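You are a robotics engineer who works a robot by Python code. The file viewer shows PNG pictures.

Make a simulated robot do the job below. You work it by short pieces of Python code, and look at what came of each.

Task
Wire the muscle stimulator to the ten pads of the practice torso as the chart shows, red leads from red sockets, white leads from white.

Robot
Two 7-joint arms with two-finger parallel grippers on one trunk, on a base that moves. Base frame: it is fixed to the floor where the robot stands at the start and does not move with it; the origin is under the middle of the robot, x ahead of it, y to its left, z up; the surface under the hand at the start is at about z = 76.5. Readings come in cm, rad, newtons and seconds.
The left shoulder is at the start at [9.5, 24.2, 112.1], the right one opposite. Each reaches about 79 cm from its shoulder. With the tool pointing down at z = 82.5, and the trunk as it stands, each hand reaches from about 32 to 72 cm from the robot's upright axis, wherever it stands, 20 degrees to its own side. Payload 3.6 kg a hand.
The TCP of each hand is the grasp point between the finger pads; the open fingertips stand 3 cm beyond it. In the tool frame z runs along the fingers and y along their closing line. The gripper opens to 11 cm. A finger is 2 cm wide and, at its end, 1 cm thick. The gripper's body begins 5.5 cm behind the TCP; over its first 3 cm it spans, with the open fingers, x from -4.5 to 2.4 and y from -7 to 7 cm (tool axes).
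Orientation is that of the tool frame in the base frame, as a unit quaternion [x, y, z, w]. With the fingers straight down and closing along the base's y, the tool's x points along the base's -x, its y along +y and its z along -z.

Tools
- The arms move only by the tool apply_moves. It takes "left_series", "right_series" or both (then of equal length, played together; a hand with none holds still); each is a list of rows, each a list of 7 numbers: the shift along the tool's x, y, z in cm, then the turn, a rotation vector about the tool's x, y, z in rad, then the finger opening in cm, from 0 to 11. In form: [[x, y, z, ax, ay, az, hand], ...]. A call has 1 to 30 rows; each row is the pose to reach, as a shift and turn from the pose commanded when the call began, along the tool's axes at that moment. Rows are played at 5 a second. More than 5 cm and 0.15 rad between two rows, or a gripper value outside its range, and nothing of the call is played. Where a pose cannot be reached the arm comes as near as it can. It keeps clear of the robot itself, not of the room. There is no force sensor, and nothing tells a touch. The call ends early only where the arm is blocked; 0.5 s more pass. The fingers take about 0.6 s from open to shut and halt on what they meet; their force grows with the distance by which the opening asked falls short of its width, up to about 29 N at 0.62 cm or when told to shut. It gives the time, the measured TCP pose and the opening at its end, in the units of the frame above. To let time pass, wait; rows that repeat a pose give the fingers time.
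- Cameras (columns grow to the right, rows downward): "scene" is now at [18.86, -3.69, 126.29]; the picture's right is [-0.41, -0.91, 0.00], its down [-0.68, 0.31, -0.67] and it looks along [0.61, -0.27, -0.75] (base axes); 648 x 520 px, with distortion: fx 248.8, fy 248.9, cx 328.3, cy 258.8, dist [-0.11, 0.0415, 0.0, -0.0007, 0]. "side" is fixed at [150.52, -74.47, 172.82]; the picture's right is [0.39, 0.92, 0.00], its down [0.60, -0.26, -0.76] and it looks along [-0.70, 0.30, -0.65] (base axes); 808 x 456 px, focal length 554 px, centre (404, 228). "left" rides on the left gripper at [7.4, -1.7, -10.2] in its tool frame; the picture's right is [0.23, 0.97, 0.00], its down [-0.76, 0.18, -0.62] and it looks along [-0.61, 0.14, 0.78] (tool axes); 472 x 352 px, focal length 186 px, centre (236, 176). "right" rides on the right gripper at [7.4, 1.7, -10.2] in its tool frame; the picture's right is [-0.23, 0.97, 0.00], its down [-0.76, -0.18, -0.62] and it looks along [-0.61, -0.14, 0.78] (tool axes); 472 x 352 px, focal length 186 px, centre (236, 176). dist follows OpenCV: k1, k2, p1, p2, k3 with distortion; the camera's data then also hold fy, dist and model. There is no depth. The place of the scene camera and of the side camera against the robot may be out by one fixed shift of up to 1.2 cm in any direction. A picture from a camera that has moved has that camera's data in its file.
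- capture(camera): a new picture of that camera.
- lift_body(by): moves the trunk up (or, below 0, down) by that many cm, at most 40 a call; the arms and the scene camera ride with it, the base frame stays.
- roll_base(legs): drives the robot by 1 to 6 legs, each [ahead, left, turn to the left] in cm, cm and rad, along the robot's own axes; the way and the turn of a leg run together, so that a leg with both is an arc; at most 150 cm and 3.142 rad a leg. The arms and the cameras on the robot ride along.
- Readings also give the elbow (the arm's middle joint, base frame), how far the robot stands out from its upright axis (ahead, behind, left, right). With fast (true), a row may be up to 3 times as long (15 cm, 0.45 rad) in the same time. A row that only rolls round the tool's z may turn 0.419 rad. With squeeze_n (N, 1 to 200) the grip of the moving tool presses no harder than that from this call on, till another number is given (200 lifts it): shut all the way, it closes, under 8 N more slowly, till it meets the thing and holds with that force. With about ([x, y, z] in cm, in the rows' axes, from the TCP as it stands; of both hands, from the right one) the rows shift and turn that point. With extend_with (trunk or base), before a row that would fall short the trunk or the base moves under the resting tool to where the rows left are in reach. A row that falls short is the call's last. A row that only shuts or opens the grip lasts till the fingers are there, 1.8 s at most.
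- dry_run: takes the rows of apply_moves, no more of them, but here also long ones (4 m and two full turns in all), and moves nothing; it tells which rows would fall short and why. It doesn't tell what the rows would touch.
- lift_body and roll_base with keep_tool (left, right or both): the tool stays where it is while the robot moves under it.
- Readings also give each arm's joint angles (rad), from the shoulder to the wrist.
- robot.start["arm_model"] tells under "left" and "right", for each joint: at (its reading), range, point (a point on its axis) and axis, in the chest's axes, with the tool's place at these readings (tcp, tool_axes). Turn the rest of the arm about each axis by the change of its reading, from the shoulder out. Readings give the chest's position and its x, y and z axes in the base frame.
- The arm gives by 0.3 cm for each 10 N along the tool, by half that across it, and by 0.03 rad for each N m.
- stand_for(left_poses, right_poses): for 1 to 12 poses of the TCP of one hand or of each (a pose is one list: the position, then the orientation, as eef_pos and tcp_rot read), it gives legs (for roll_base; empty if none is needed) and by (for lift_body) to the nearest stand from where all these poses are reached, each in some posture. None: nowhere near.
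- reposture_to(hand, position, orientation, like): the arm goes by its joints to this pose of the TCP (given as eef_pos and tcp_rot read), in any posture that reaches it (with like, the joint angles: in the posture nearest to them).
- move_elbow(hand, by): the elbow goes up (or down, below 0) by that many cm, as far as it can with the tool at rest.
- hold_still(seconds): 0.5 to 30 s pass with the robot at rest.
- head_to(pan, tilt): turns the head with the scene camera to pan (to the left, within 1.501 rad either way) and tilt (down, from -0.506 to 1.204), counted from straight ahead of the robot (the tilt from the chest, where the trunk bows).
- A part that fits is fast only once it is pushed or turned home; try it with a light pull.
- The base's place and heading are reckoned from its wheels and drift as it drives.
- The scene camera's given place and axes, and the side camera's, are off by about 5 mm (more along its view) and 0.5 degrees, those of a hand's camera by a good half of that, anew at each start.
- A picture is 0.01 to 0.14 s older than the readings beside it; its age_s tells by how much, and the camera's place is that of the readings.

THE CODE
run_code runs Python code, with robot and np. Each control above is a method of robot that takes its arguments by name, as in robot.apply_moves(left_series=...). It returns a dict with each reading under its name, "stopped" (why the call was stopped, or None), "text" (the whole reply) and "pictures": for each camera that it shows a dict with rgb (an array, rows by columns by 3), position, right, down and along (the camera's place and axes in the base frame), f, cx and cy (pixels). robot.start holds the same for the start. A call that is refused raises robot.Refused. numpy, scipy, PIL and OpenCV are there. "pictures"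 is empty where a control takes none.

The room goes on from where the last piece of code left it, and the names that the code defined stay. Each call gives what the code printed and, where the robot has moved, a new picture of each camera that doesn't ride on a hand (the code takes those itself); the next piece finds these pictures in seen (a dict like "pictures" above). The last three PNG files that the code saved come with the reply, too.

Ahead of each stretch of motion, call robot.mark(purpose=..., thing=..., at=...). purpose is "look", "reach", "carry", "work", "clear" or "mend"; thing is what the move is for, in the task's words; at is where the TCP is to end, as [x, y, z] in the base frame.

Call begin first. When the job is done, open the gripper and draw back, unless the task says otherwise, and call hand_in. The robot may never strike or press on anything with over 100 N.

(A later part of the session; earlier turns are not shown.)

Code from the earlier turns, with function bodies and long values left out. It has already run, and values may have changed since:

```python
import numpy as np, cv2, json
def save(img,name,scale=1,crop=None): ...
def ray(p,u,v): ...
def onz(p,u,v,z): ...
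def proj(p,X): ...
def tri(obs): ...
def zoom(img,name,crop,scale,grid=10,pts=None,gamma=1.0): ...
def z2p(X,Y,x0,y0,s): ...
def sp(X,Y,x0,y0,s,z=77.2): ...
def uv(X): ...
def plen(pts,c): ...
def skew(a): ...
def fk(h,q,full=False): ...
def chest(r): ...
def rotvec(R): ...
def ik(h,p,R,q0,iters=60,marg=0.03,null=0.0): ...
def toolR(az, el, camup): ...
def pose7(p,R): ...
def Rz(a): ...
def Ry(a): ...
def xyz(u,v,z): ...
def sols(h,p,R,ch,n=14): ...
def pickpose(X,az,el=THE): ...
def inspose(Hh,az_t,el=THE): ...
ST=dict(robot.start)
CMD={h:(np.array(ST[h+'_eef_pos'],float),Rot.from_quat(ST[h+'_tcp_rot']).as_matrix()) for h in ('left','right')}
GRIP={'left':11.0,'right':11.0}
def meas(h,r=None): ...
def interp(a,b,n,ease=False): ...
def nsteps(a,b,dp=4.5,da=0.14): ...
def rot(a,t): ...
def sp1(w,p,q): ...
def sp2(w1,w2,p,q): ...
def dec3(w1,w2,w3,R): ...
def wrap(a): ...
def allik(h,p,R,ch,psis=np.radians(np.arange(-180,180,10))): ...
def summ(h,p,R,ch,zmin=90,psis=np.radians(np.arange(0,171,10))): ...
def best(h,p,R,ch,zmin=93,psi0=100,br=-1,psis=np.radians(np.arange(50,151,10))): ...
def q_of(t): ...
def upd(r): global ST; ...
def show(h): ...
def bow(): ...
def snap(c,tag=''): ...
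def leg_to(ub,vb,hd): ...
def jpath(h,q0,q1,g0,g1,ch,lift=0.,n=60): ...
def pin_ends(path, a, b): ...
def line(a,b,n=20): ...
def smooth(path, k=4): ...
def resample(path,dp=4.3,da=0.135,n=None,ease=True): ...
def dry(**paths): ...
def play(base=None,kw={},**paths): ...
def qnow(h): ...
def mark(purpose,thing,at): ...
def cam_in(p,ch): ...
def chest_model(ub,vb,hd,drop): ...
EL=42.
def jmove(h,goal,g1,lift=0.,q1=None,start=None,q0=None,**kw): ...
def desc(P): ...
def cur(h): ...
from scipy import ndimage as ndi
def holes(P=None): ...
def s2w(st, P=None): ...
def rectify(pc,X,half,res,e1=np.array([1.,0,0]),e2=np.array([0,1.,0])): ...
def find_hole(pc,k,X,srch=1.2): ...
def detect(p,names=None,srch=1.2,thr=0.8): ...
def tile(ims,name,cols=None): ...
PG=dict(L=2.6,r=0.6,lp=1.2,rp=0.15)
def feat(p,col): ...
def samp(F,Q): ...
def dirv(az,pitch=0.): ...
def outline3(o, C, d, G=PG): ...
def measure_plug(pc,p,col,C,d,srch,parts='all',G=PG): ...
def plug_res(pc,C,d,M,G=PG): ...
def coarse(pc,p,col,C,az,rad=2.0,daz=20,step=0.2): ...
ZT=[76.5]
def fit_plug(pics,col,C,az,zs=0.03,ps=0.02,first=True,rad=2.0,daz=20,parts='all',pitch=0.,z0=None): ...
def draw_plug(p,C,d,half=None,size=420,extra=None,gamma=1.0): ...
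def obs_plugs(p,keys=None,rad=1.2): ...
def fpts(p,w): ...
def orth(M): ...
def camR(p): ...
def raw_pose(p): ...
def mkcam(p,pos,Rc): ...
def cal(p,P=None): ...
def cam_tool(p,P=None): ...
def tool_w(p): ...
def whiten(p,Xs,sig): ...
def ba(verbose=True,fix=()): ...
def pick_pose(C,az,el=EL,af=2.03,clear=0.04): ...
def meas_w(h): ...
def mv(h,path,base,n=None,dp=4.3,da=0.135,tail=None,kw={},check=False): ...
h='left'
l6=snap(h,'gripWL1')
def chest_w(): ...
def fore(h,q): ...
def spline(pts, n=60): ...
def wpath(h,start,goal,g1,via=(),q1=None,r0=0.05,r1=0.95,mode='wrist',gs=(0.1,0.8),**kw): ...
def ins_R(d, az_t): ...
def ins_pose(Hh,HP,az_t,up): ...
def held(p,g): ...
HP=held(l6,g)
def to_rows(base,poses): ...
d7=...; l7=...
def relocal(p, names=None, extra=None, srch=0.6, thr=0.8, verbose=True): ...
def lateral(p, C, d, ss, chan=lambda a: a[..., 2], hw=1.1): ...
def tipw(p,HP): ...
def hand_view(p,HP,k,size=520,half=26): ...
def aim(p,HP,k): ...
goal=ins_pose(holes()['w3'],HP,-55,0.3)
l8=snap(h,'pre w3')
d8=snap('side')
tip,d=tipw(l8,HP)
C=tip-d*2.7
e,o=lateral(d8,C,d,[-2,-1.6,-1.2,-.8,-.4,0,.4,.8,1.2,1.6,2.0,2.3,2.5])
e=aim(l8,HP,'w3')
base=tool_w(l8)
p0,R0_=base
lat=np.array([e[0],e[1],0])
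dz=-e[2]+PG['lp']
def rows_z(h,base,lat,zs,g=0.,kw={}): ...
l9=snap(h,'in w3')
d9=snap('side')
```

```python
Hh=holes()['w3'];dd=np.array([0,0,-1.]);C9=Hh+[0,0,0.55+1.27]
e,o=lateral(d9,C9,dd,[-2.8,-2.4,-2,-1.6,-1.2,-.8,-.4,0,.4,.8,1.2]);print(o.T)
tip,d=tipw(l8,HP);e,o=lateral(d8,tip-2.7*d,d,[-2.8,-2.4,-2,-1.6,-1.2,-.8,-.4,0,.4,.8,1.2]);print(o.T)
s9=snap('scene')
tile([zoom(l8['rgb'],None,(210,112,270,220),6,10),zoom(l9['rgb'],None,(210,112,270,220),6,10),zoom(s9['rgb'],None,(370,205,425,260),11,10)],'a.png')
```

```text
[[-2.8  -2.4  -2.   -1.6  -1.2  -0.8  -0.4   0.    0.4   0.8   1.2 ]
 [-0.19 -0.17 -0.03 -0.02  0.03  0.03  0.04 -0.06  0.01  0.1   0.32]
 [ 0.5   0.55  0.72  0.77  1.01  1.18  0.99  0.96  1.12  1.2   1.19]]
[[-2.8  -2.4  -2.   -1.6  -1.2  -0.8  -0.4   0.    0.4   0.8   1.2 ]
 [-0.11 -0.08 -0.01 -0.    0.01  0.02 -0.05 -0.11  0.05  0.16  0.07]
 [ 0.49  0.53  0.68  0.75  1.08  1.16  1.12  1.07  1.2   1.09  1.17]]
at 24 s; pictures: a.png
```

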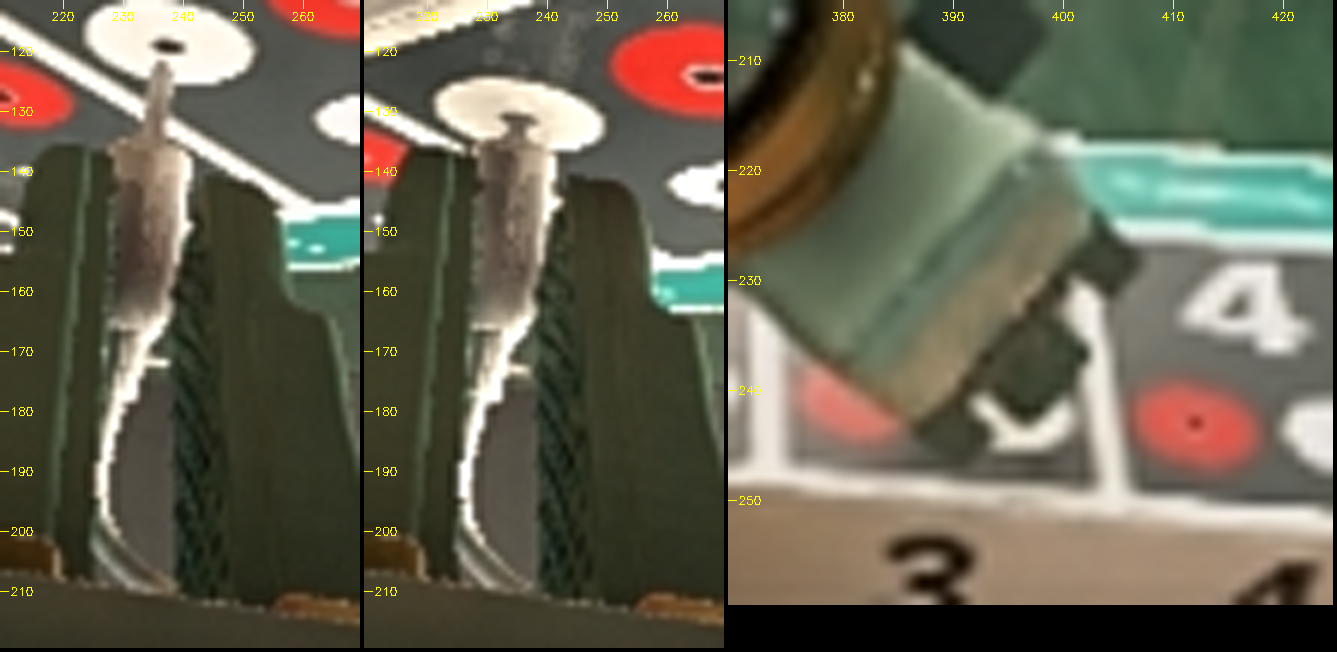

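```python
def fwd(R): f=np.array([R[0,2],R[1,2],0]);return f/np.linalg.norm(f)
b=CMD[h];rows_z(h,b,0.15*fwd(b[1]),[0.05,0.15])
l10=snap(h,'in w3');relocal(l10);aim(l10,HP,'w3');print(uv(tool_w(l10)[0]),uv(CMD[h][0]));show(h)
tile([hand_view(l10,HP,'w3',640)],'a.png')
```

```text
relocal left 7 fix [0.087, 0.019, -0.032, 0.002, -0.0, 0.001] rms 0.43
hole-tip: ahead -0.13 left 0.00 down -0.91 axis tilt deg [0.6 0.1]
[72.56 -6.79 86.17] [72.6  -6.87 85.3 ]
left t 24.8 uv [72.47 -6.85 86.18] w 1.04 q [ 1.78  0.36 -1.67  1.44  1.42 -0.86  0.71] elbow [ 54.47  30.23 104.06] bow 15.8
at 25 s; pictures: scene, side, a.png
```

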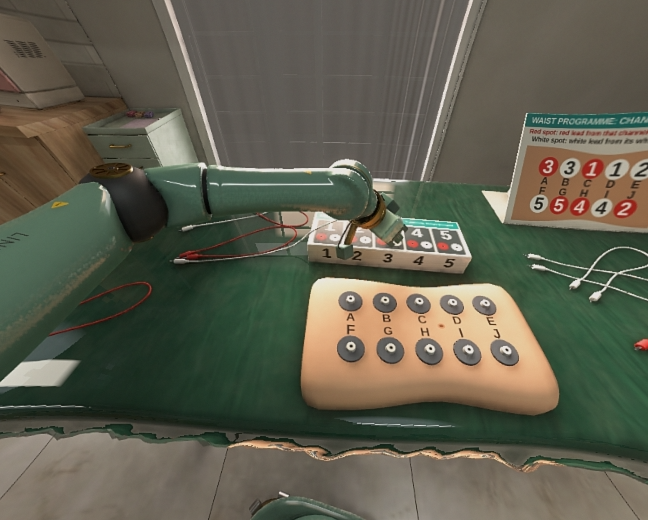

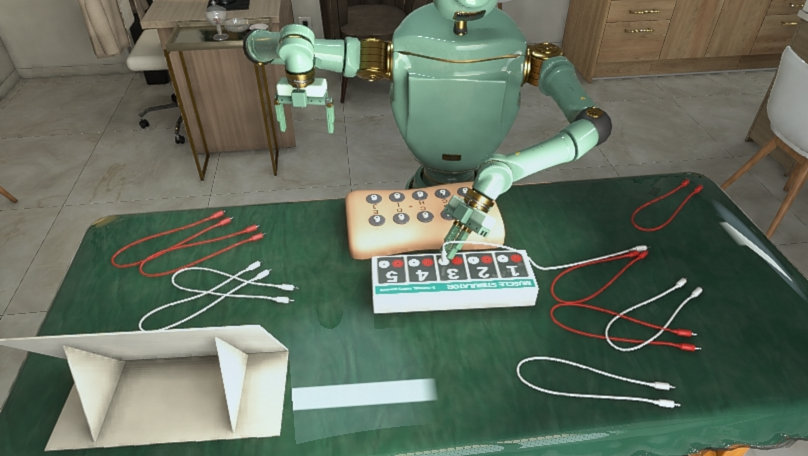

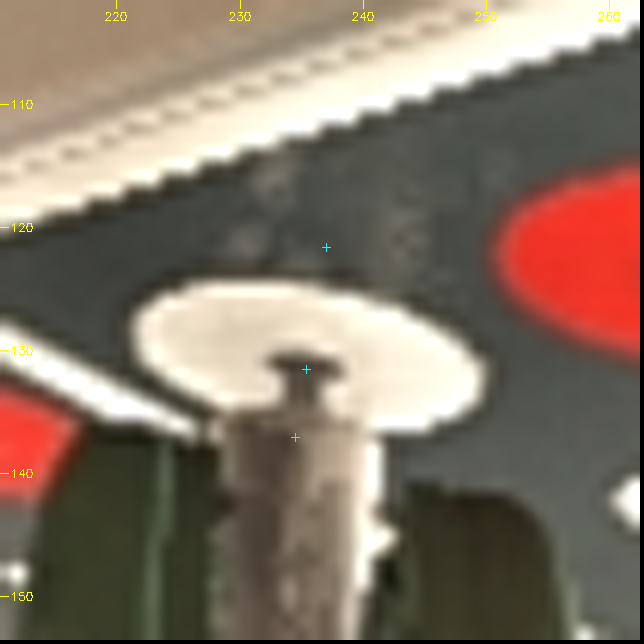

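```python
b=CMD[h];rows_z(h,b,-0.15*fwd(b[1]),[-0.5,-0.9,-1.1,-1.1])
l11=snap(h,'pull w3');relocal(l11);aim(l11,HP,'w3');print(uv(tool_w(l11)[0]),uv(CMD[h][0]));show(h)
tile([hand_view(l11,HP,'w3',640)],'a.png')
```

```text
relocal left 7 fix [0.06, -0.068, 0.083, 0.001, -0.001, -0.0] rms 0.44
hole-tip: ahead -0.02 left -0.00 down -0.91 axis tilt deg [-0.4  0. ]
[72.56 -6.77 86.22] [72.51 -6.75 86.4 ]
left t 25.7 uv [72.42 -6.7  86.15] w 1.04 q [ 1.79  0.36 -1.67  1.44  1.46 -0.89  0.7 ] elbow [ 54.49  30.23 104.06] bow 15.9
at 26 s; pictures: scene, side, a.png
```

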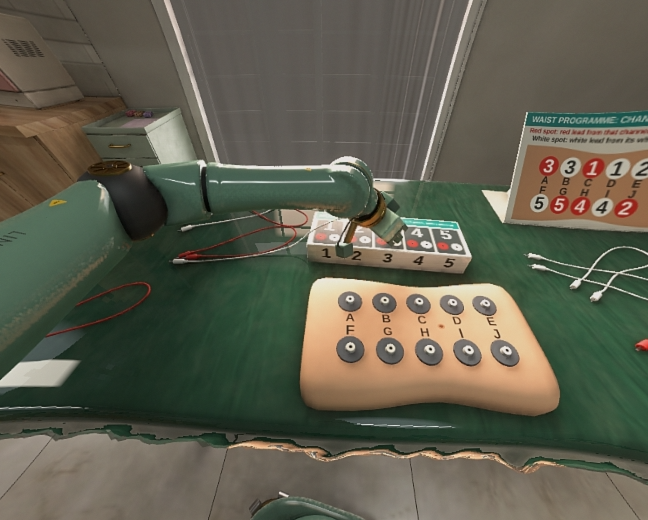

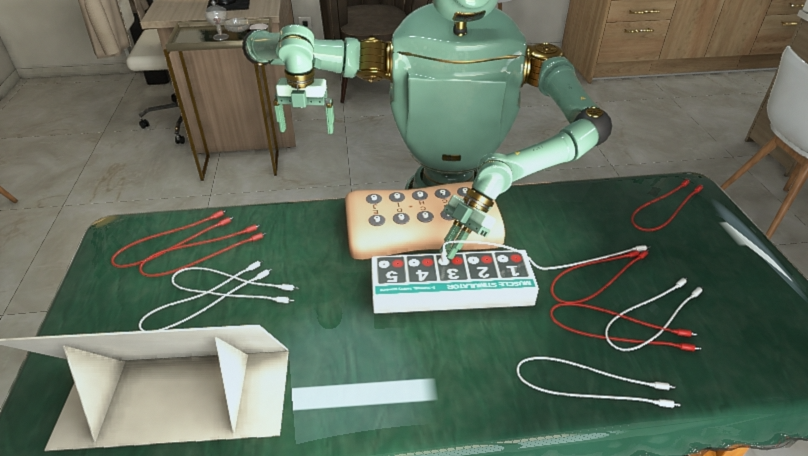

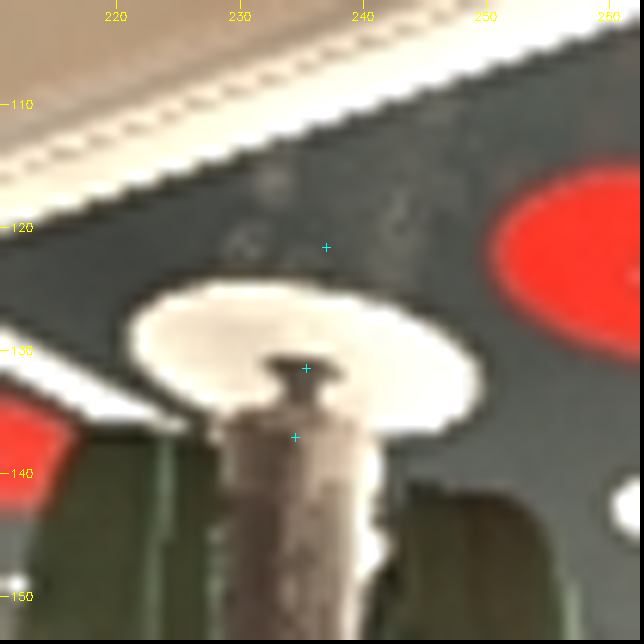

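```python
b=CMD[h];rows_z(h,b,np.zeros(3),[-0.15,-0.15])
l12=snap(h,'pull w3');relocal(l12);aim(l12,HP,'w3');print(uv(tool_w(l12)[0]),uv(CMD[h][0]));show(h)
tile([hand_view(l12,HP,'w3',480)],'a.png')
```

```text
relocal left 7 fix [0.017, -0.043, -0.053, 0.001, -0.0, 0.0] rms 0.17
hole-tip: ahead 0.01 left -0.01 down -0.31 axis tilt deg [-0.1  0.1]
[72.53 -6.72 86.81] [72.51 -6.75 86.55]
left t 26.5 uv [72.49 -6.66 86.85] w 1.04 q [ 1.8   0.36 -1.67  1.45  1.45 -0.89  0.71] elbow [ 54.44  30.43 104.56] bow 15.9
at 26 s; pictures: scene, side, a.png
```

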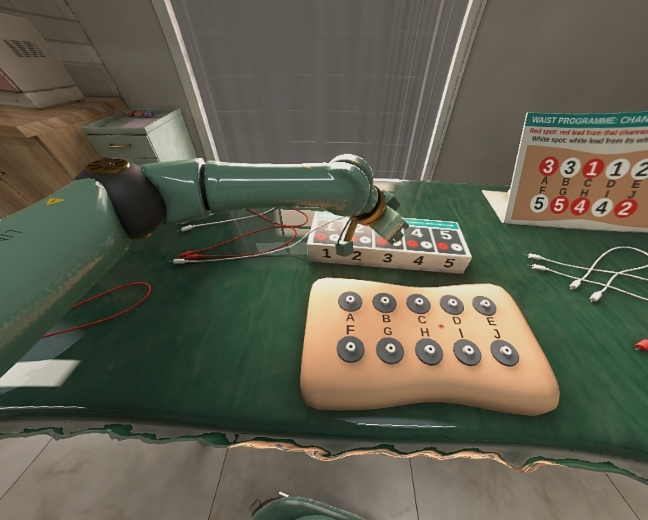

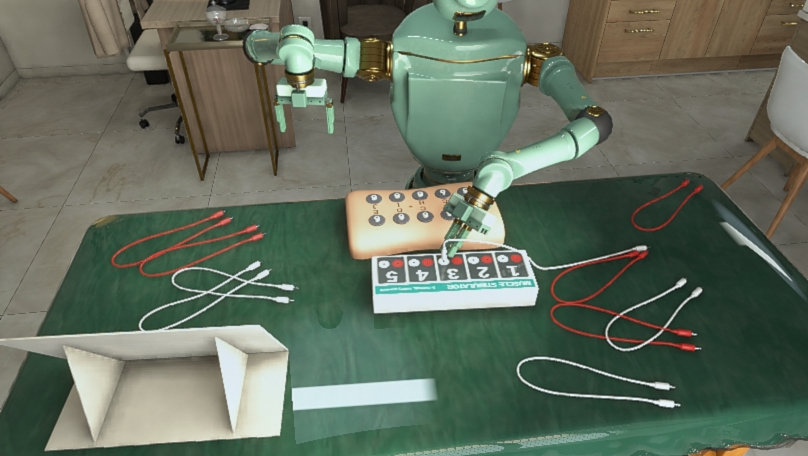

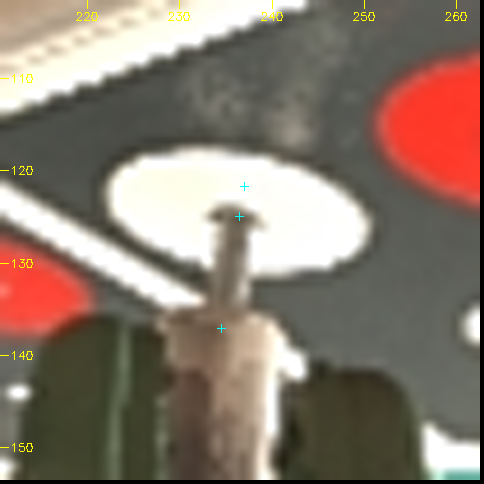

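```python
HOME=0.91
def depth_of(p,HP,k): return holes()[k][2]-tipw(p,HP)[0][2]
mark('mend','white plug into the white socket of channel 3',tool_w(l12)[0]-[0,0,0.6])
b=tool_w(l12);rows_z(h,b,np.zeros(3),[-0.5,-0.9,-0.9,-0.4,0.0,0.4,0.8,1.15])
l13=snap(h,'in w3');relocal(l13);aim(l13,HP,'w3');print(uv(tool_w(l13)[0]),uv(CMD[h][0]))
b=CMD[h];up=tool_w(l13)[0][2]-b[0][2]
rows_z(h,b,np.zeros(3),[-up*0.6,-up-0.17])
l14=snap(h,'pull w3');relocal(l14);aim(l14,HP,'w3');print(uv(tool_w(l14)[0]),uv(CMD[h][0]))
tile([hand_view(l13,HP,'w3',480),hand_view(l14,HP,'w3',480)],'a.png')
```

```text
relocal left 7 fix [-0.012, 0.049, -0.04, 0.001, 0.0, 0.0] rms 0.42
hole-tip: ahead -0.05 left -0.02 down -0.91 axis tilt deg [0.7 0.4]
[72.51 -6.72 86.17] [72.53 -6.72 85.66]
relocal left 7 fix [0.031, 0.063, -0.025, 0.001, -0.0, 0.0] rms 0.41
hole-tip: ahead -0.02 left -0.01 down -0.92 axis tilt deg [-0.   0.1]
[72.54 -6.74 86.19] [72.53 -6.72 86.34]
at 29 s; pictures: scene, side, a.png
```

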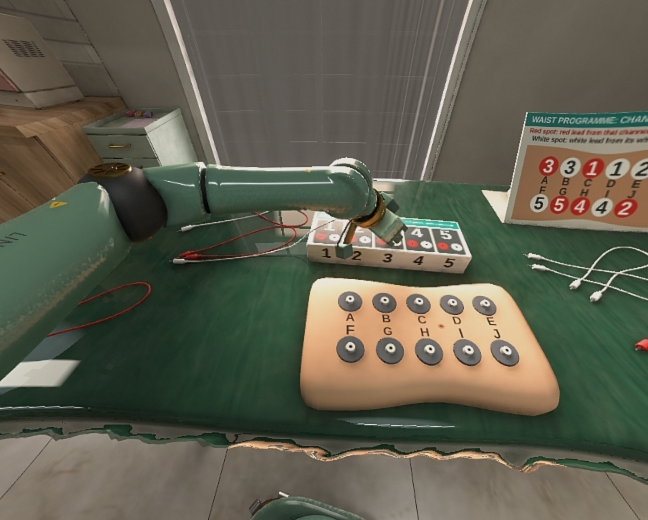

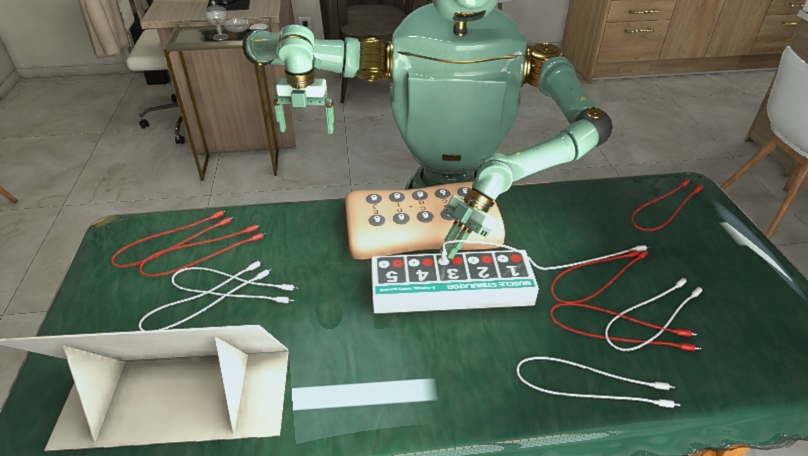

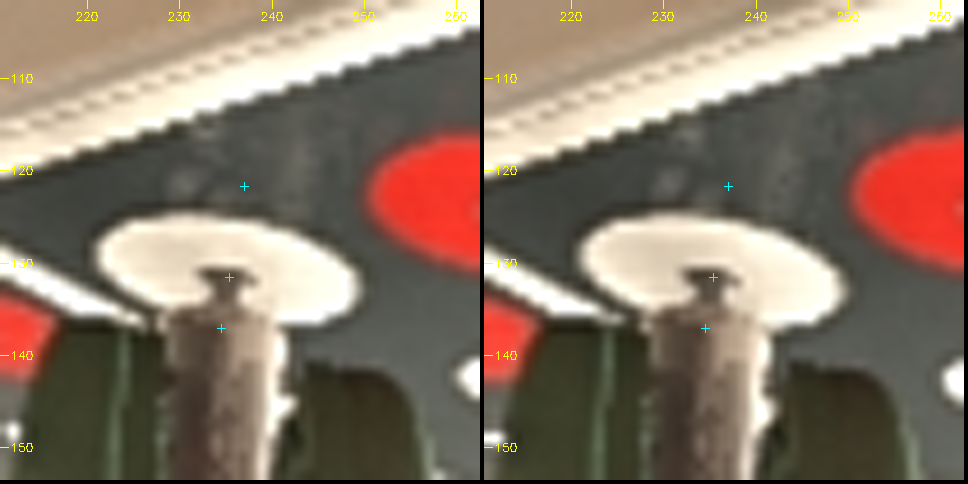

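```python
mark('work','white plug in the white socket of channel 3',tool_w(l14)[0])
b=CMD[h];rows_z(h,b,np.zeros(3),[-0.27])
l15=snap(h,'pull w3');relocal(l15);aim(l15,HP,'w3');print(uv(tool_w(l15)[0]),uv(CMD[h][0]))
s15=snap('scene');d15=snap('side')
tile([hand_view(l15,HP,'w3',400),zoom(s15['rgb'],None,(160,235,230,285),10,10)],'a.png')
```

```text
relocal left 7 fix [-0.009, -0.018, -0.046, 0.001, 0.0, -0.0] rms 0.4
hole-tip: ahead 0.04 left -0.01 down -0.79 axis tilt deg [-0.3  0.1]
[72.52 -6.71 86.34] [72.53 -6.72 86.61]
at 30 s; pictures: scene, side, a.png
```

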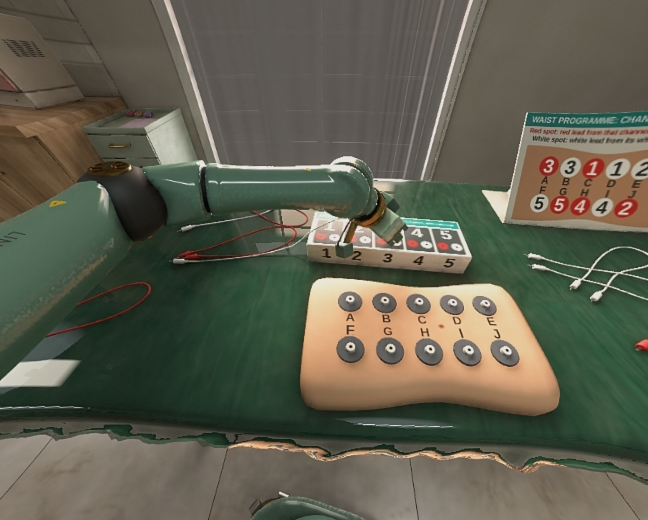

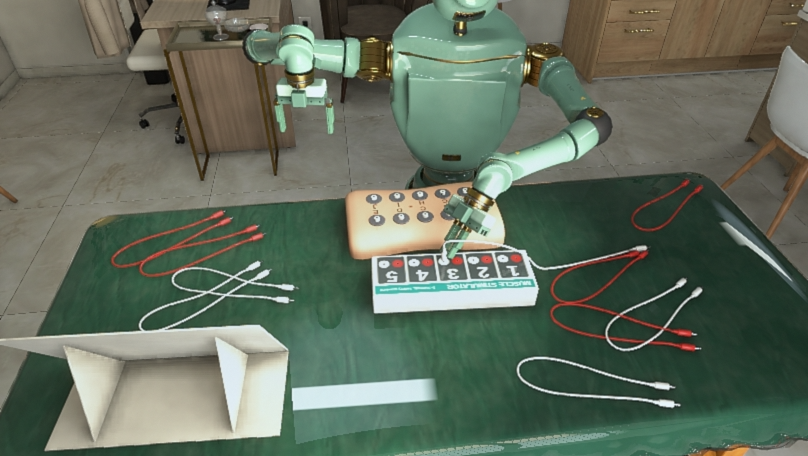

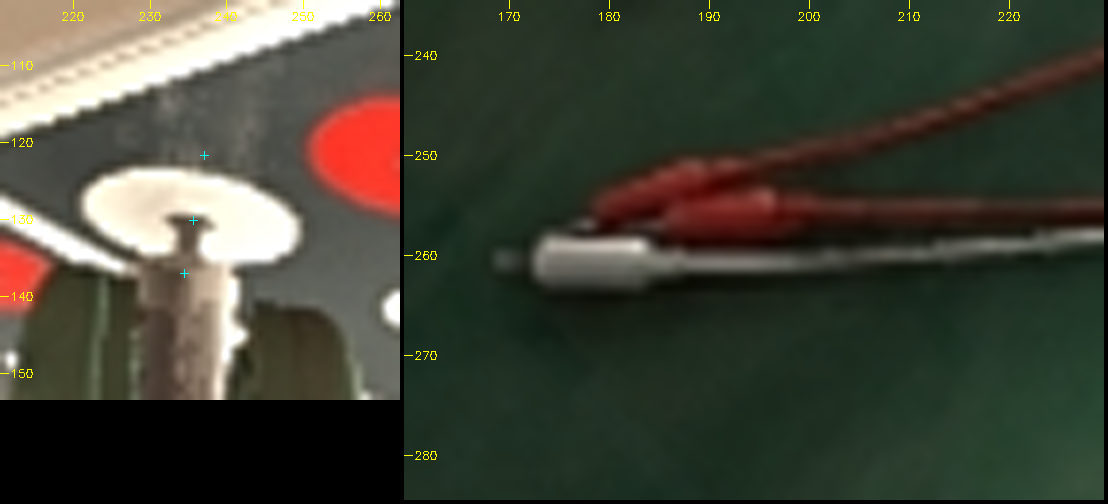

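```python
def probe(h,HP,k,tag=''):
    p=snap(h,tag);relocal(p,verbose=False);tp,tR=tool_w(p);tip,d=tipw(p,HP);f=fwd(tR);e=holes()[k]-tip
    print('%-8s t %.1f depth %.2f cmd-depth %.2f ahead %.2f left %.2f tilt %.2f'%(tag,ST['time'],e[2],e[2]+tp[2]-CMD[h][0][2],e@f,e@np.cross([0,0,1],f),np.degrees(d@f)),np.round(qnow(h),3).tolist())
    return p
mark('mend','white plug into the white socket of channel 3',tool_w(l14)[0])
rows_z(h,CMD[h],np.zeros(3),[-0.6,-1.2]);pa=probe(h,HP,'w3','clear')
b=tool_w(pa);e=holes()['w3']-tipw(pa,HP)[0];lat=np.array([e[0],e[1],0]);z0=-e[2]
rows_z(h,b,lat,[z0*0.6,z0+0.3,z0+0.7,z0+1.0]);pb=probe(h,HP,'w3','touch')
rows_z(h,CMD[h],np.zeros(3),[0.35]);pc_=probe(h,HP,'w3','press')
rows_z(h,CMD[h],np.zeros(3),[0.35,0.7,0.7]);pd=probe(h,HP,'w3','firm')
tile([hand_view(p,HP,'w3',350) for p in(pa,pb,pc_,pd)],'a.png')
```

```text
clear    t 30.5 depth -0.62 cmd-depth -0.69 ahead -0.13 left -0.12 tilt -0.04 [1.831, 0.363, -1.682, 1.457, 1.475, -0.895, 0.723]
touch    t 31.5 depth 0.74 cmd-depth 0.98 ahead 0.07 left 0.02 tilt 0.39 [1.801, 0.37, -1.688, 1.468, 1.422, -0.869, 0.735]
press    t 31.9 depth 0.85 cmd-depth 1.32 ahead 0.07 left 0.02 tilt 0.60 [1.796, 0.37, -1.686, 1.466, 1.419, -0.866, 0.733]
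firm     t 32.6 depth 1.34 cmd-depth 2.03 ahead 0.11 left 0.07 tilt 0.54 [1.785, 0.368, -1.686, 1.459, 1.41, -0.855, 0.728]
at 33 s; pictures: scene, side, a.png
```

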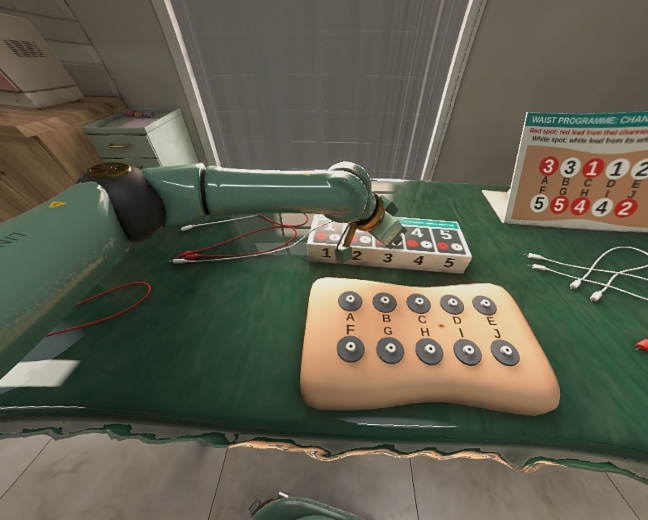

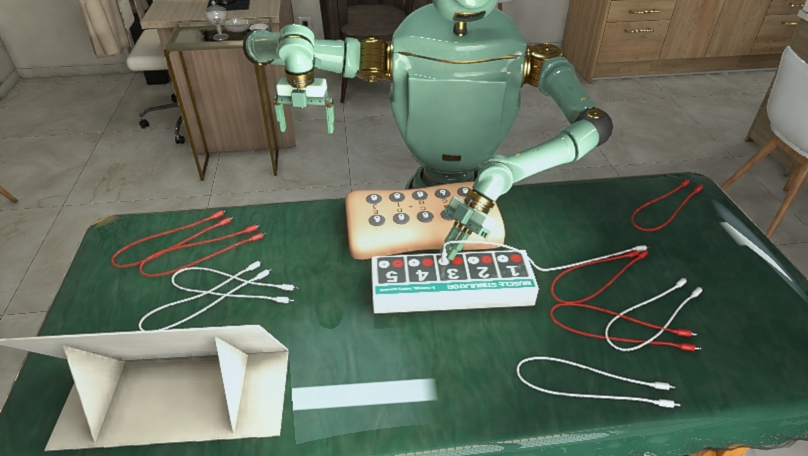

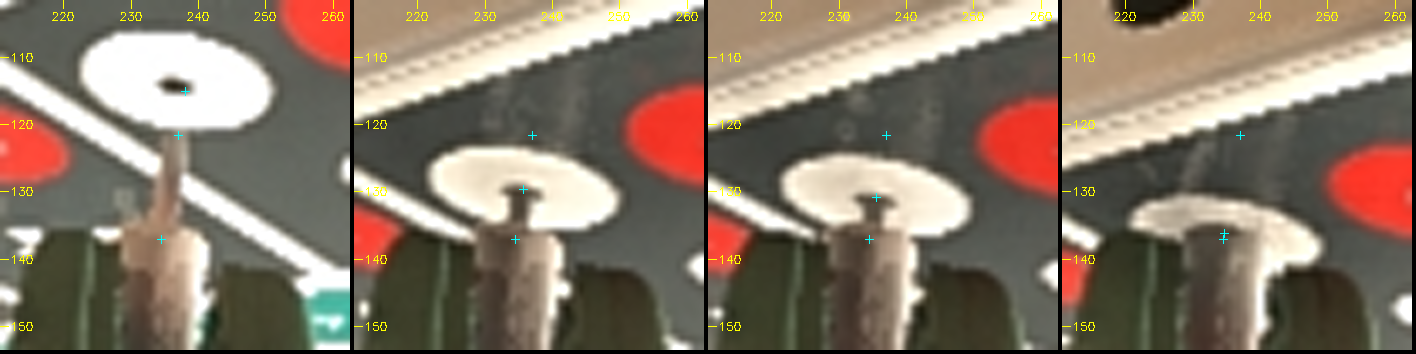

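```python
HOME=1.35
mark('work','white plug in the white socket of channel 3',tool_w(pd)[0])
rows_z(h,CMD[h],np.zeros(3),[-0.55,-0.98,-0.98]);pe=probe(h,HP,'w3','pull')
tile([hand_view(p,HP,'w3',420) for p in(pd,pe)],'a.png')
```

```text
pull     t 33.2 depth 1.35 cmd-depth 1.09 ahead 0.15 left 0.06 tilt -0.53 [1.794, 0.363, -1.686, 1.456, 1.443, -0.878, 0.721]
at 33 s; pictures: scene, side, a.png
```

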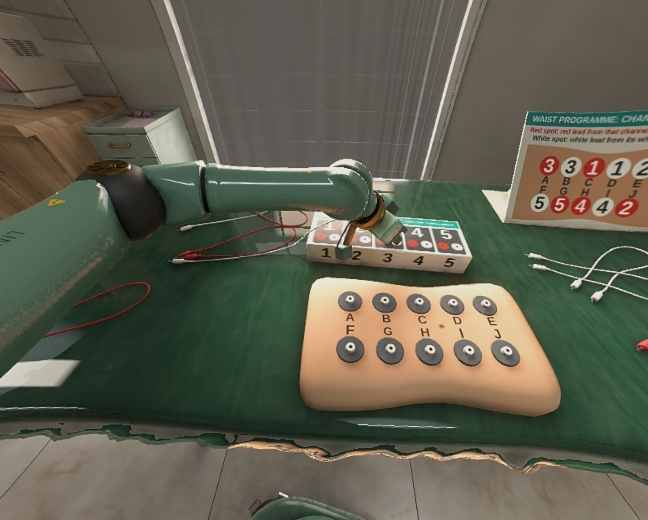

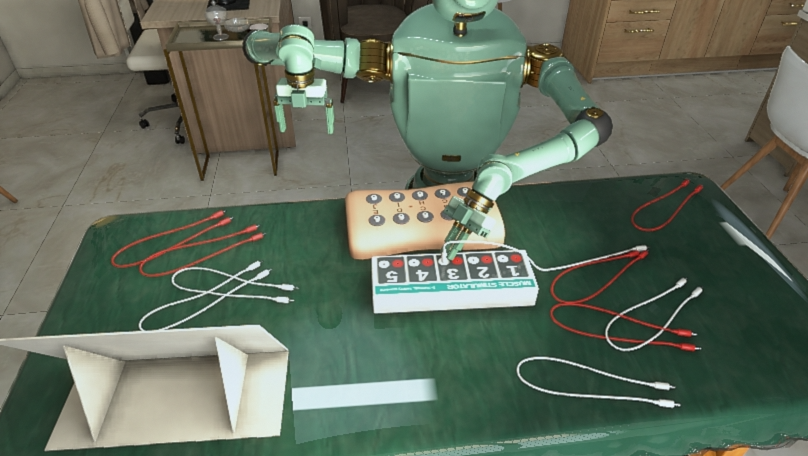

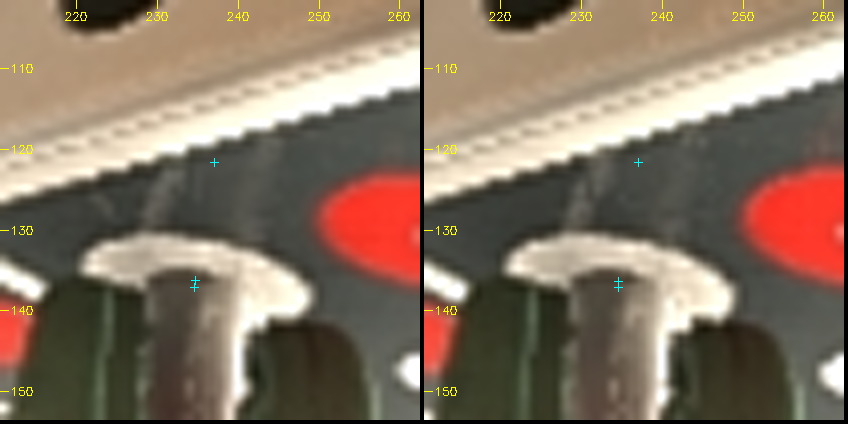

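```python
ZT[0]=76.5
fb=fit_plug([d15,s15],'w',onz(cal(d15),641.5,248,77.1),78,rad=1.0);print(uv(fb['C']),fb['az'],fb['rms'])
def release_path(h,back=7.,op=2.8):
    p,R=CMD[h];p=p-[0,0,0.25]
    return [(p,R,op)],(p-back*R[:,2],R,op)
def hover_pose(C,az,el=EL,up=6.):
    p,R=pick_pose(C,az,el);return p+[0,0,up],R
def leave_to(h,goal,g1,via=(),back=7.,op=2.8,go=True,**kw):
    base=CMD[h];head,mid=release_path(h,back,op);p,R,_=head[0]
    L=np.linalg.norm(np.diff(np.array([p,mid[0],*via,goal[0]]),axis=0),axis=1).sum()
    path=wpath(h,(p,R,op),goal,g1,via=[mid[0],*via],r0=back*0.9/L,r1=0.95,gs=(0.3,0.8),**kw)
    P=resample(path);desc(P)
    t=robot.dry_run(**{h+'_series':to_rows(base,resample(path,n=30,ease=False))})['text']
    if 'every row' not in t: print('DRY',t);return None
    if not go: return None
    return run(h,head+P,base)
def run(h,P,base,kw={}):
    k=int(np.ceil(len(P)/30));cuts=[int(round(len(P)*i/k)) for i in range(k+1)];b=base
    for i,j in zip(cuts,cuts[1:]):
        r=upd(robot.apply_moves(**{h+'_series':to_rows(b,P[i:j])},**kw));b=P[j-1][:2];CMD[h]=b;GRIP[h]=P[j-1][2]
        if r.get('stopped'): break
    p,R=meas_w(h);e=CMD[h][0]-p;er=rotvec(CMD[h][1]@R.T)
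    if np.linalg.norm(e)>0.4 or np.linalg.norm(er)>0.02: print(h,'off by',uv(e),'rot',np.round(er,3).tolist())
    return r
goal=hover_pose(fb['C'],fb['az'],up=7)
mark('reach','other plug of the white lead',pick_pose(fb['C'],fb['az'])[0])
r=leave_to(h,goal,2.6,via=[xyz(68,15,95)])
if r:
    show(h);p1=snap(h,'hover WL1b');f=fit_plug([p1],'w',fb['C'],fb['az'],rad=0.8);print(uv(f['C']),f['az'],f['rms'])
    tile([draw_plug(p1,f['C'],f['d'],half=45,size=720),zoom(p1['rgb'],None,(100,20,380,240),2.5,20)],'a.png')
```

```text
[70.12 43.29 77.16] 76.53317144755427 [(34, 0.36), (33, 0.31)]
goal psi 110 margin 0.48 [ 2.02  0.84 -2.06  1.5   2.07 -2.38  0.18] elbow [ 50.  45. 109.]
16 rows
[[ 71.5  -5.3  87.7 -54.7  47.7   2.8]
 [ 69.5   0.2  91.6 -46.9  54.5   2.8]
 [ 68.8   6.7  93.1 -27.3  64.7   2.8]
 [ 68.2  13.3  94.5   6.4  70.8   2.7]
 [ 68.4  19.9  93.4  46.3  69.1   2.7]
 [ 69.   26.4  91.2  71.8  61.3   2.6]
 [ 69.5  32.9  89.1  85.3  51.3   2.6]
 [ 70.1  39.7  86.9  92.3  42.    2.6]
 [ 70.2  41.3  86.4  92.3  42.    2.6]]
left t 37.1 uv [69.97 41.45 86.58] w 2.64 q [ 2.11  0.81 -2.21  1.51  2.08 -2.26  0.13] elbow [ 49.88  44.3  110.58] bow 16.0
[70.07 43.26 77.11] 76.13618894988477 [(35, 0.4)]
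at 37 s; pictures: scene, side, a.png
```

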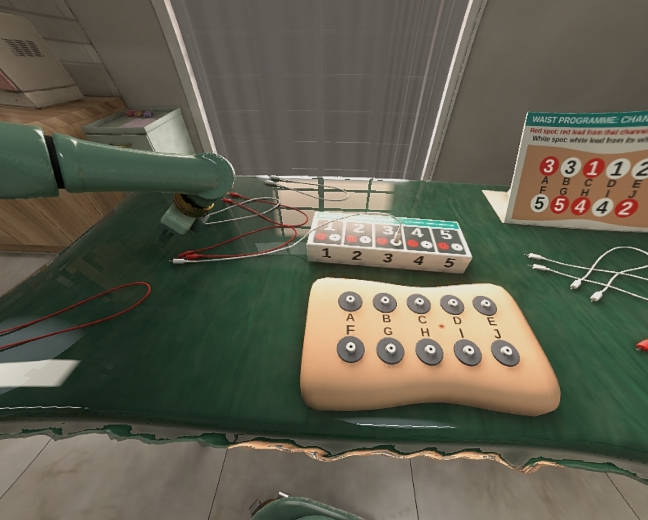

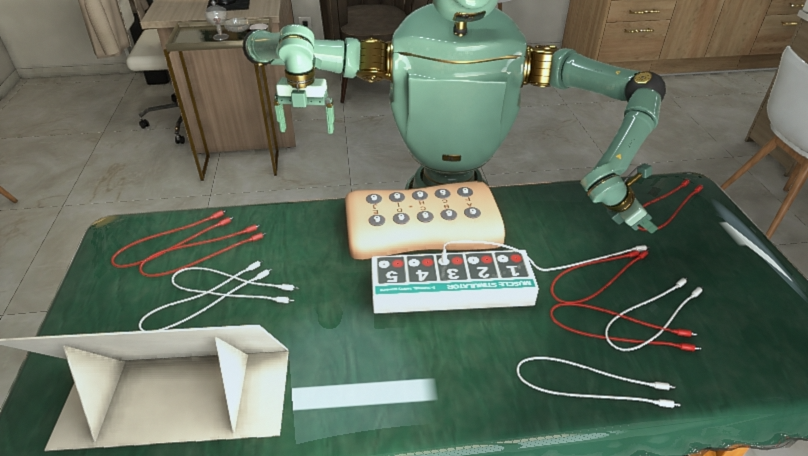

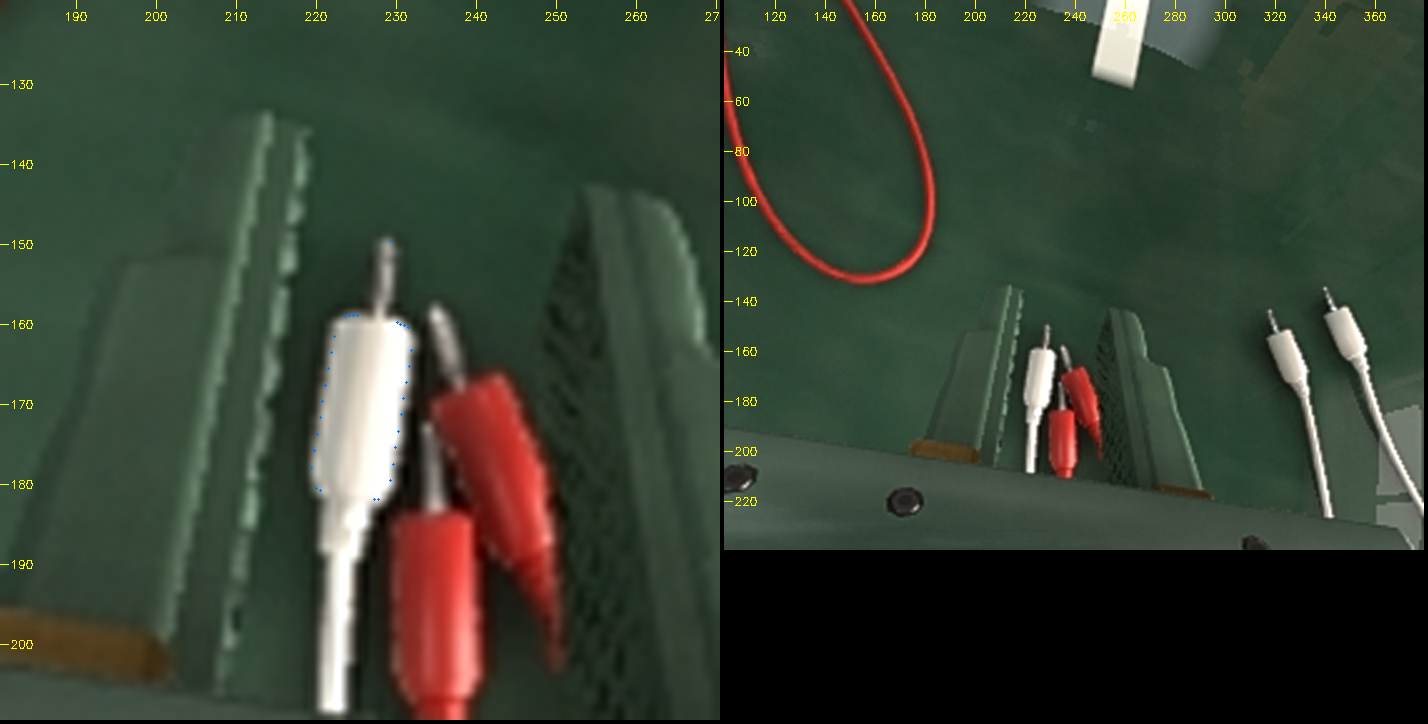

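```python
base=tool_w(p1);p,R=pick_pose(f['C'],f['az'],clear=0.0);a=dirv(np.radians(f['az']));lf=np.cross([0,0,1],a)
pp=p+3.0*a
mark('reach','pin of the white plug, to slide it clear of the red plugs',pp)
P=resample(line((*base,2.6),(pp+[0,0,1.2],R,1.6)),dp=3)+[(pp+[0,0,0.4],R,1.6),(pp,R,1.6),(pp,R,0.)]
run(h,P,base);show(h);p2=snap(h,'pinch');print('tool',uv(tool_w(p2)[0]),'cmd',uv(CMD[h][0]))
ims=[zoom(p2['rgb'],None,(190,110,290,210),6,10)]
if 0.05<ST['left_width']<0.6:
    mark('carry','white plug, clear of the red plugs',pp+2.3*lf)
    q=pp+2.3*lf
    run(h,[(pp+0.6*lf+[0,0,0.15],R,0.),(pp+1.6*lf+[0,0,0.15],R,0.),(q+[0,0,0.05],R,0.),(q+[0,0,0.05],R,2.2),(q-1.5*a+[0,0,0.7],R,2.2),(q-3.0*a+[0,0,1.0],R,2.2)],CMD[h])
    p3=snap(h,'slid');f=fit_plug([p3],'w',f['C']+2.3*lf,f['az'],rad=0.8);print(uv(f['C']),f['az'],f['rms'])
    ims.append(draw_plug(p3,f['C'],f['d'],half=50,size=600))
tile(ims,'a.png')
```

```text
left t 39.1 uv [70.31 44.25 79.26] w 0.2 q [ 1.91  0.83 -2.16  1.41  1.85 -2.07  0.02] elbow [ 50.25  44.6  105.99] bow 15.9
tool [70.28 44.21 79.22] cmd [70.04 44.23 79.26]
[67.75 43.15 77.11] 76.59159730088831 [(35, 0.29)]
at 41 s; pictures: scene, side, a.png
```

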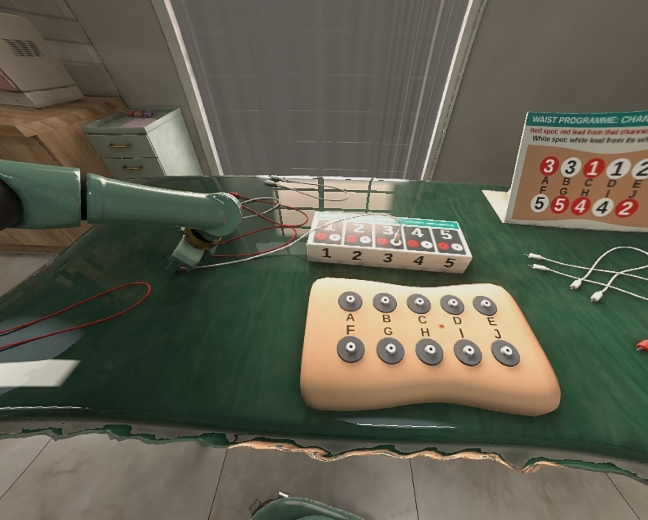

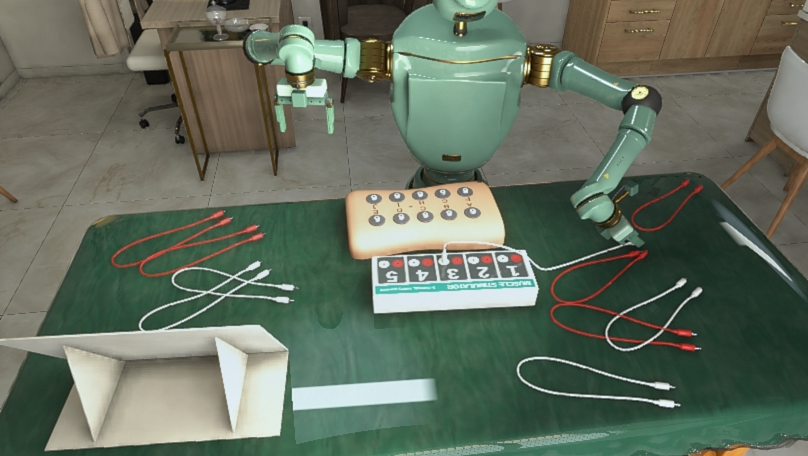

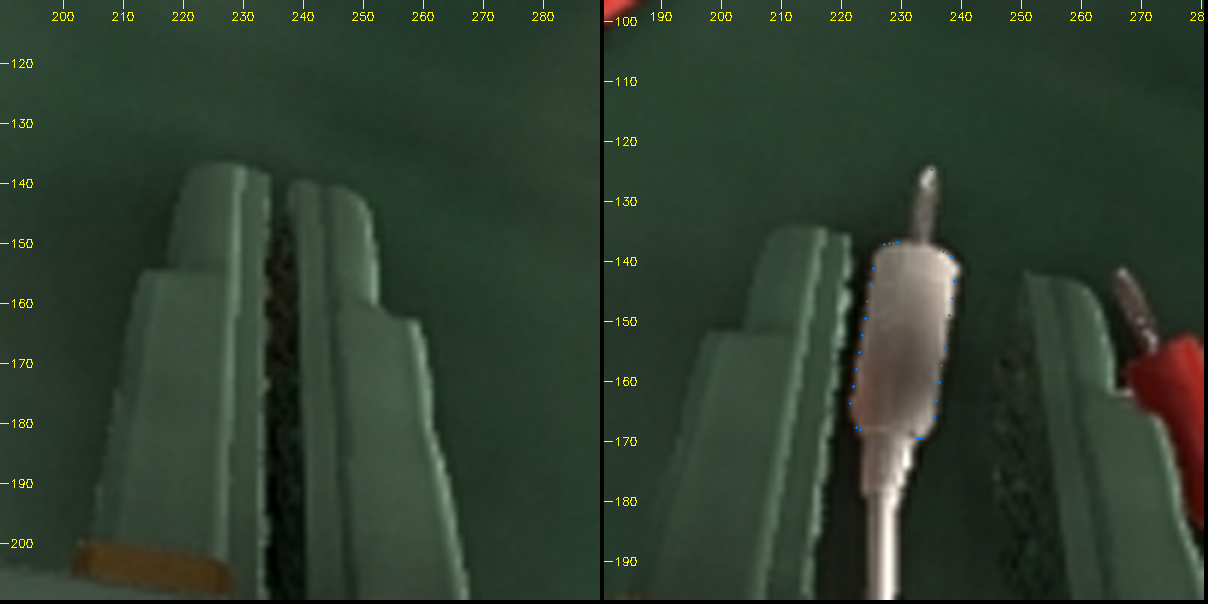

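```python
def grip(h,pic,f,col,op=None,el=EL):
    base=tool_w(pic);p,R=pick_pose(f['C'],f['az'],el,clear=0.02);op=op or GRIP[h]
    dist=np.linalg.norm(base[0]-p)
    if dist>3: P=resample(line((*base,GRIP[h]),(p+[0,0,1.5],R,op)),dp=3.2,ease=False)+[(p+[0,0,0.5],R,op),(p,R,op)]
    else: P=resample(line((*base,GRIP[h]),(p,R,op)),n=2)
    run(h,P+[(p,R,0.)],base)
    pg=snap(h,'grip');tp,tR=tool_w(pg);g=fit_plug([pg],col,f['C'],f['az'],first=False,zs=0.001,ps=0.001)
    HP=held(pg,g);print('w',ST[h+'_width'],'tool-cmd',uv(tp-p),'C',HP['C'],'d',HP['d'].round(3).tolist(),'tip',HP['tip'],g['rms'],'moved',uv(g['C']-f['C']))
    HP['d']=np.array([HP['d'][0],0,HP['d'][2]]);HP['d']/=np.linalg.norm(HP['d'])
    HP['C'][1]=0;HP['tip']=HP['C']+HP['d']*(PG['L']/2+PG['lp']);HP['col']=col;HP['pic']=pg
    return pg,g,HP
def carry(h,base,k,HP,az,via=(),up=3.0,lift=9.,r0=0.1,r1=0.88,go=True,**kw):
    goal=ins_pose(holes()[k],HP,az,up)
    path=wpath(h,(*base,0.),goal,0.,via=[base[0]+[0,0,lift],*via,goal[0]+[0,0,3.5]-3*fwd(goal[1])],r0=r0,r1=r1,**kw);P=resample(path);desc(P)
    t=robot.dry_run(**{h+'_series':to_rows(base,resample(path,n=30,ease=False))})['text']
    if 'every row' not in t: print('DRY',t);return None
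    if not go: return None
    return run(h,P,base)
def hover_look(h,HP,k,name='a.png'):
    show(h);p=snap(h,'hov '+k);relocal(p);aim(p,HP,k);tip,d=tipw(p,HP);C=tip-d*(PG['L']/2+PG['lp'])
    dd=snap('side');ss=snap('scene');relocal(ss,verbose=False)
    e,o=lateral(dd,C,d,[-1.0,-.5,0,.5,1.0],chan=(lambda a:a[...,2]) if HP['col']=='w' else (lambda a:a[...,0]-1.3*a[...,1]));print('side dir',uv(e),'offs',o[:,1],'widths',o[:,2])
    tile([zoom(p['rgb'],None,(120,30,360,230),2.3,20),hand_view(p,HP,k,460,half=30),draw_plug(dd,C,d,half=14,size=460,extra=proj(cal(dd),tip))],name)
    return p,dd,ss
mark('reach','other plug of the white lead',pick_pose(f['C'],f['az'])[0])
pg,g,HP=grip(h,p3,f,'w')
if 0.9<ST['left_width']<1.25:
    mark('carry','white lead to pad B',ins_pose(holes()['B'],HP,-60,3)[0])
    r=carry(h,tool_w(pg),'B',HP,-60,via=[xyz(62,20,97)])
    if r: ph,dd,ss=hover_look(h,HP,'B')
```

```text
w 1.05 tool-cmd [ 0.06 -0.08  0.07] C [-0.31  0.03  3.03] d [0.669, 0.02, 0.743] tip [1.5  0.08 5.03] [(28, 0.47)] moved [ 0.1  -0.06 -0.01]
goal psi 100 margin 0.32 [ 2.01  0.57 -1.77  2.19  1.29 -1.07  1.3 ] elbow [ 53.  37. 110.]
18 rows
[[ 67.9  41.   81.8  92.1  42.    0. ]
 [ 67.6  39.9  88.2  84.9  46.6   0. ]
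 [ 66.1  34.7  91.   70.   53.9   0. ]
 [ 64.5  28.9  93.3  50.   60.1   0. ]
 [ 62.9  23.1  95.7  23.6  63.6   0. ]
 [ 60.9  17.1  96.6  -5.9  63.2   0. ]
 [ 58.6  11.1  95.9 -32.1  58.7   0. ]
 [ 56.2   5.2  95.2 -52.5  51.6   0. ]
 [ 55.4  -1.3  92.3 -60.   48.    0. ]
 [ 55.9  -2.3  91.1 -60.   48.    0. ]]
left t 46.5 uv [56.14 -2.27 91.03] w 1.05 q [ 1.9   0.59 -1.66  2.19  1.32 -1.17  1.26] elbow [ 53.17  37.5  107.1 ] bow 16.0
relocal left 4 fix [0.054, 0.001, 0.023, -0.0, -0.001, 0.001] rms 0.08
hole-tip: ahead -0.07 left -0.33 down 3.03 axis tilt deg [0.1 0.1]
side dir [ 0.23  0.97 -0.  ] offs [-0.   -0.09 -0.15 -0.03  0.06] widths [1.06 0.95 0.81 1.07 1.05]
at 47 s; pictures: scene, side, a.png
```

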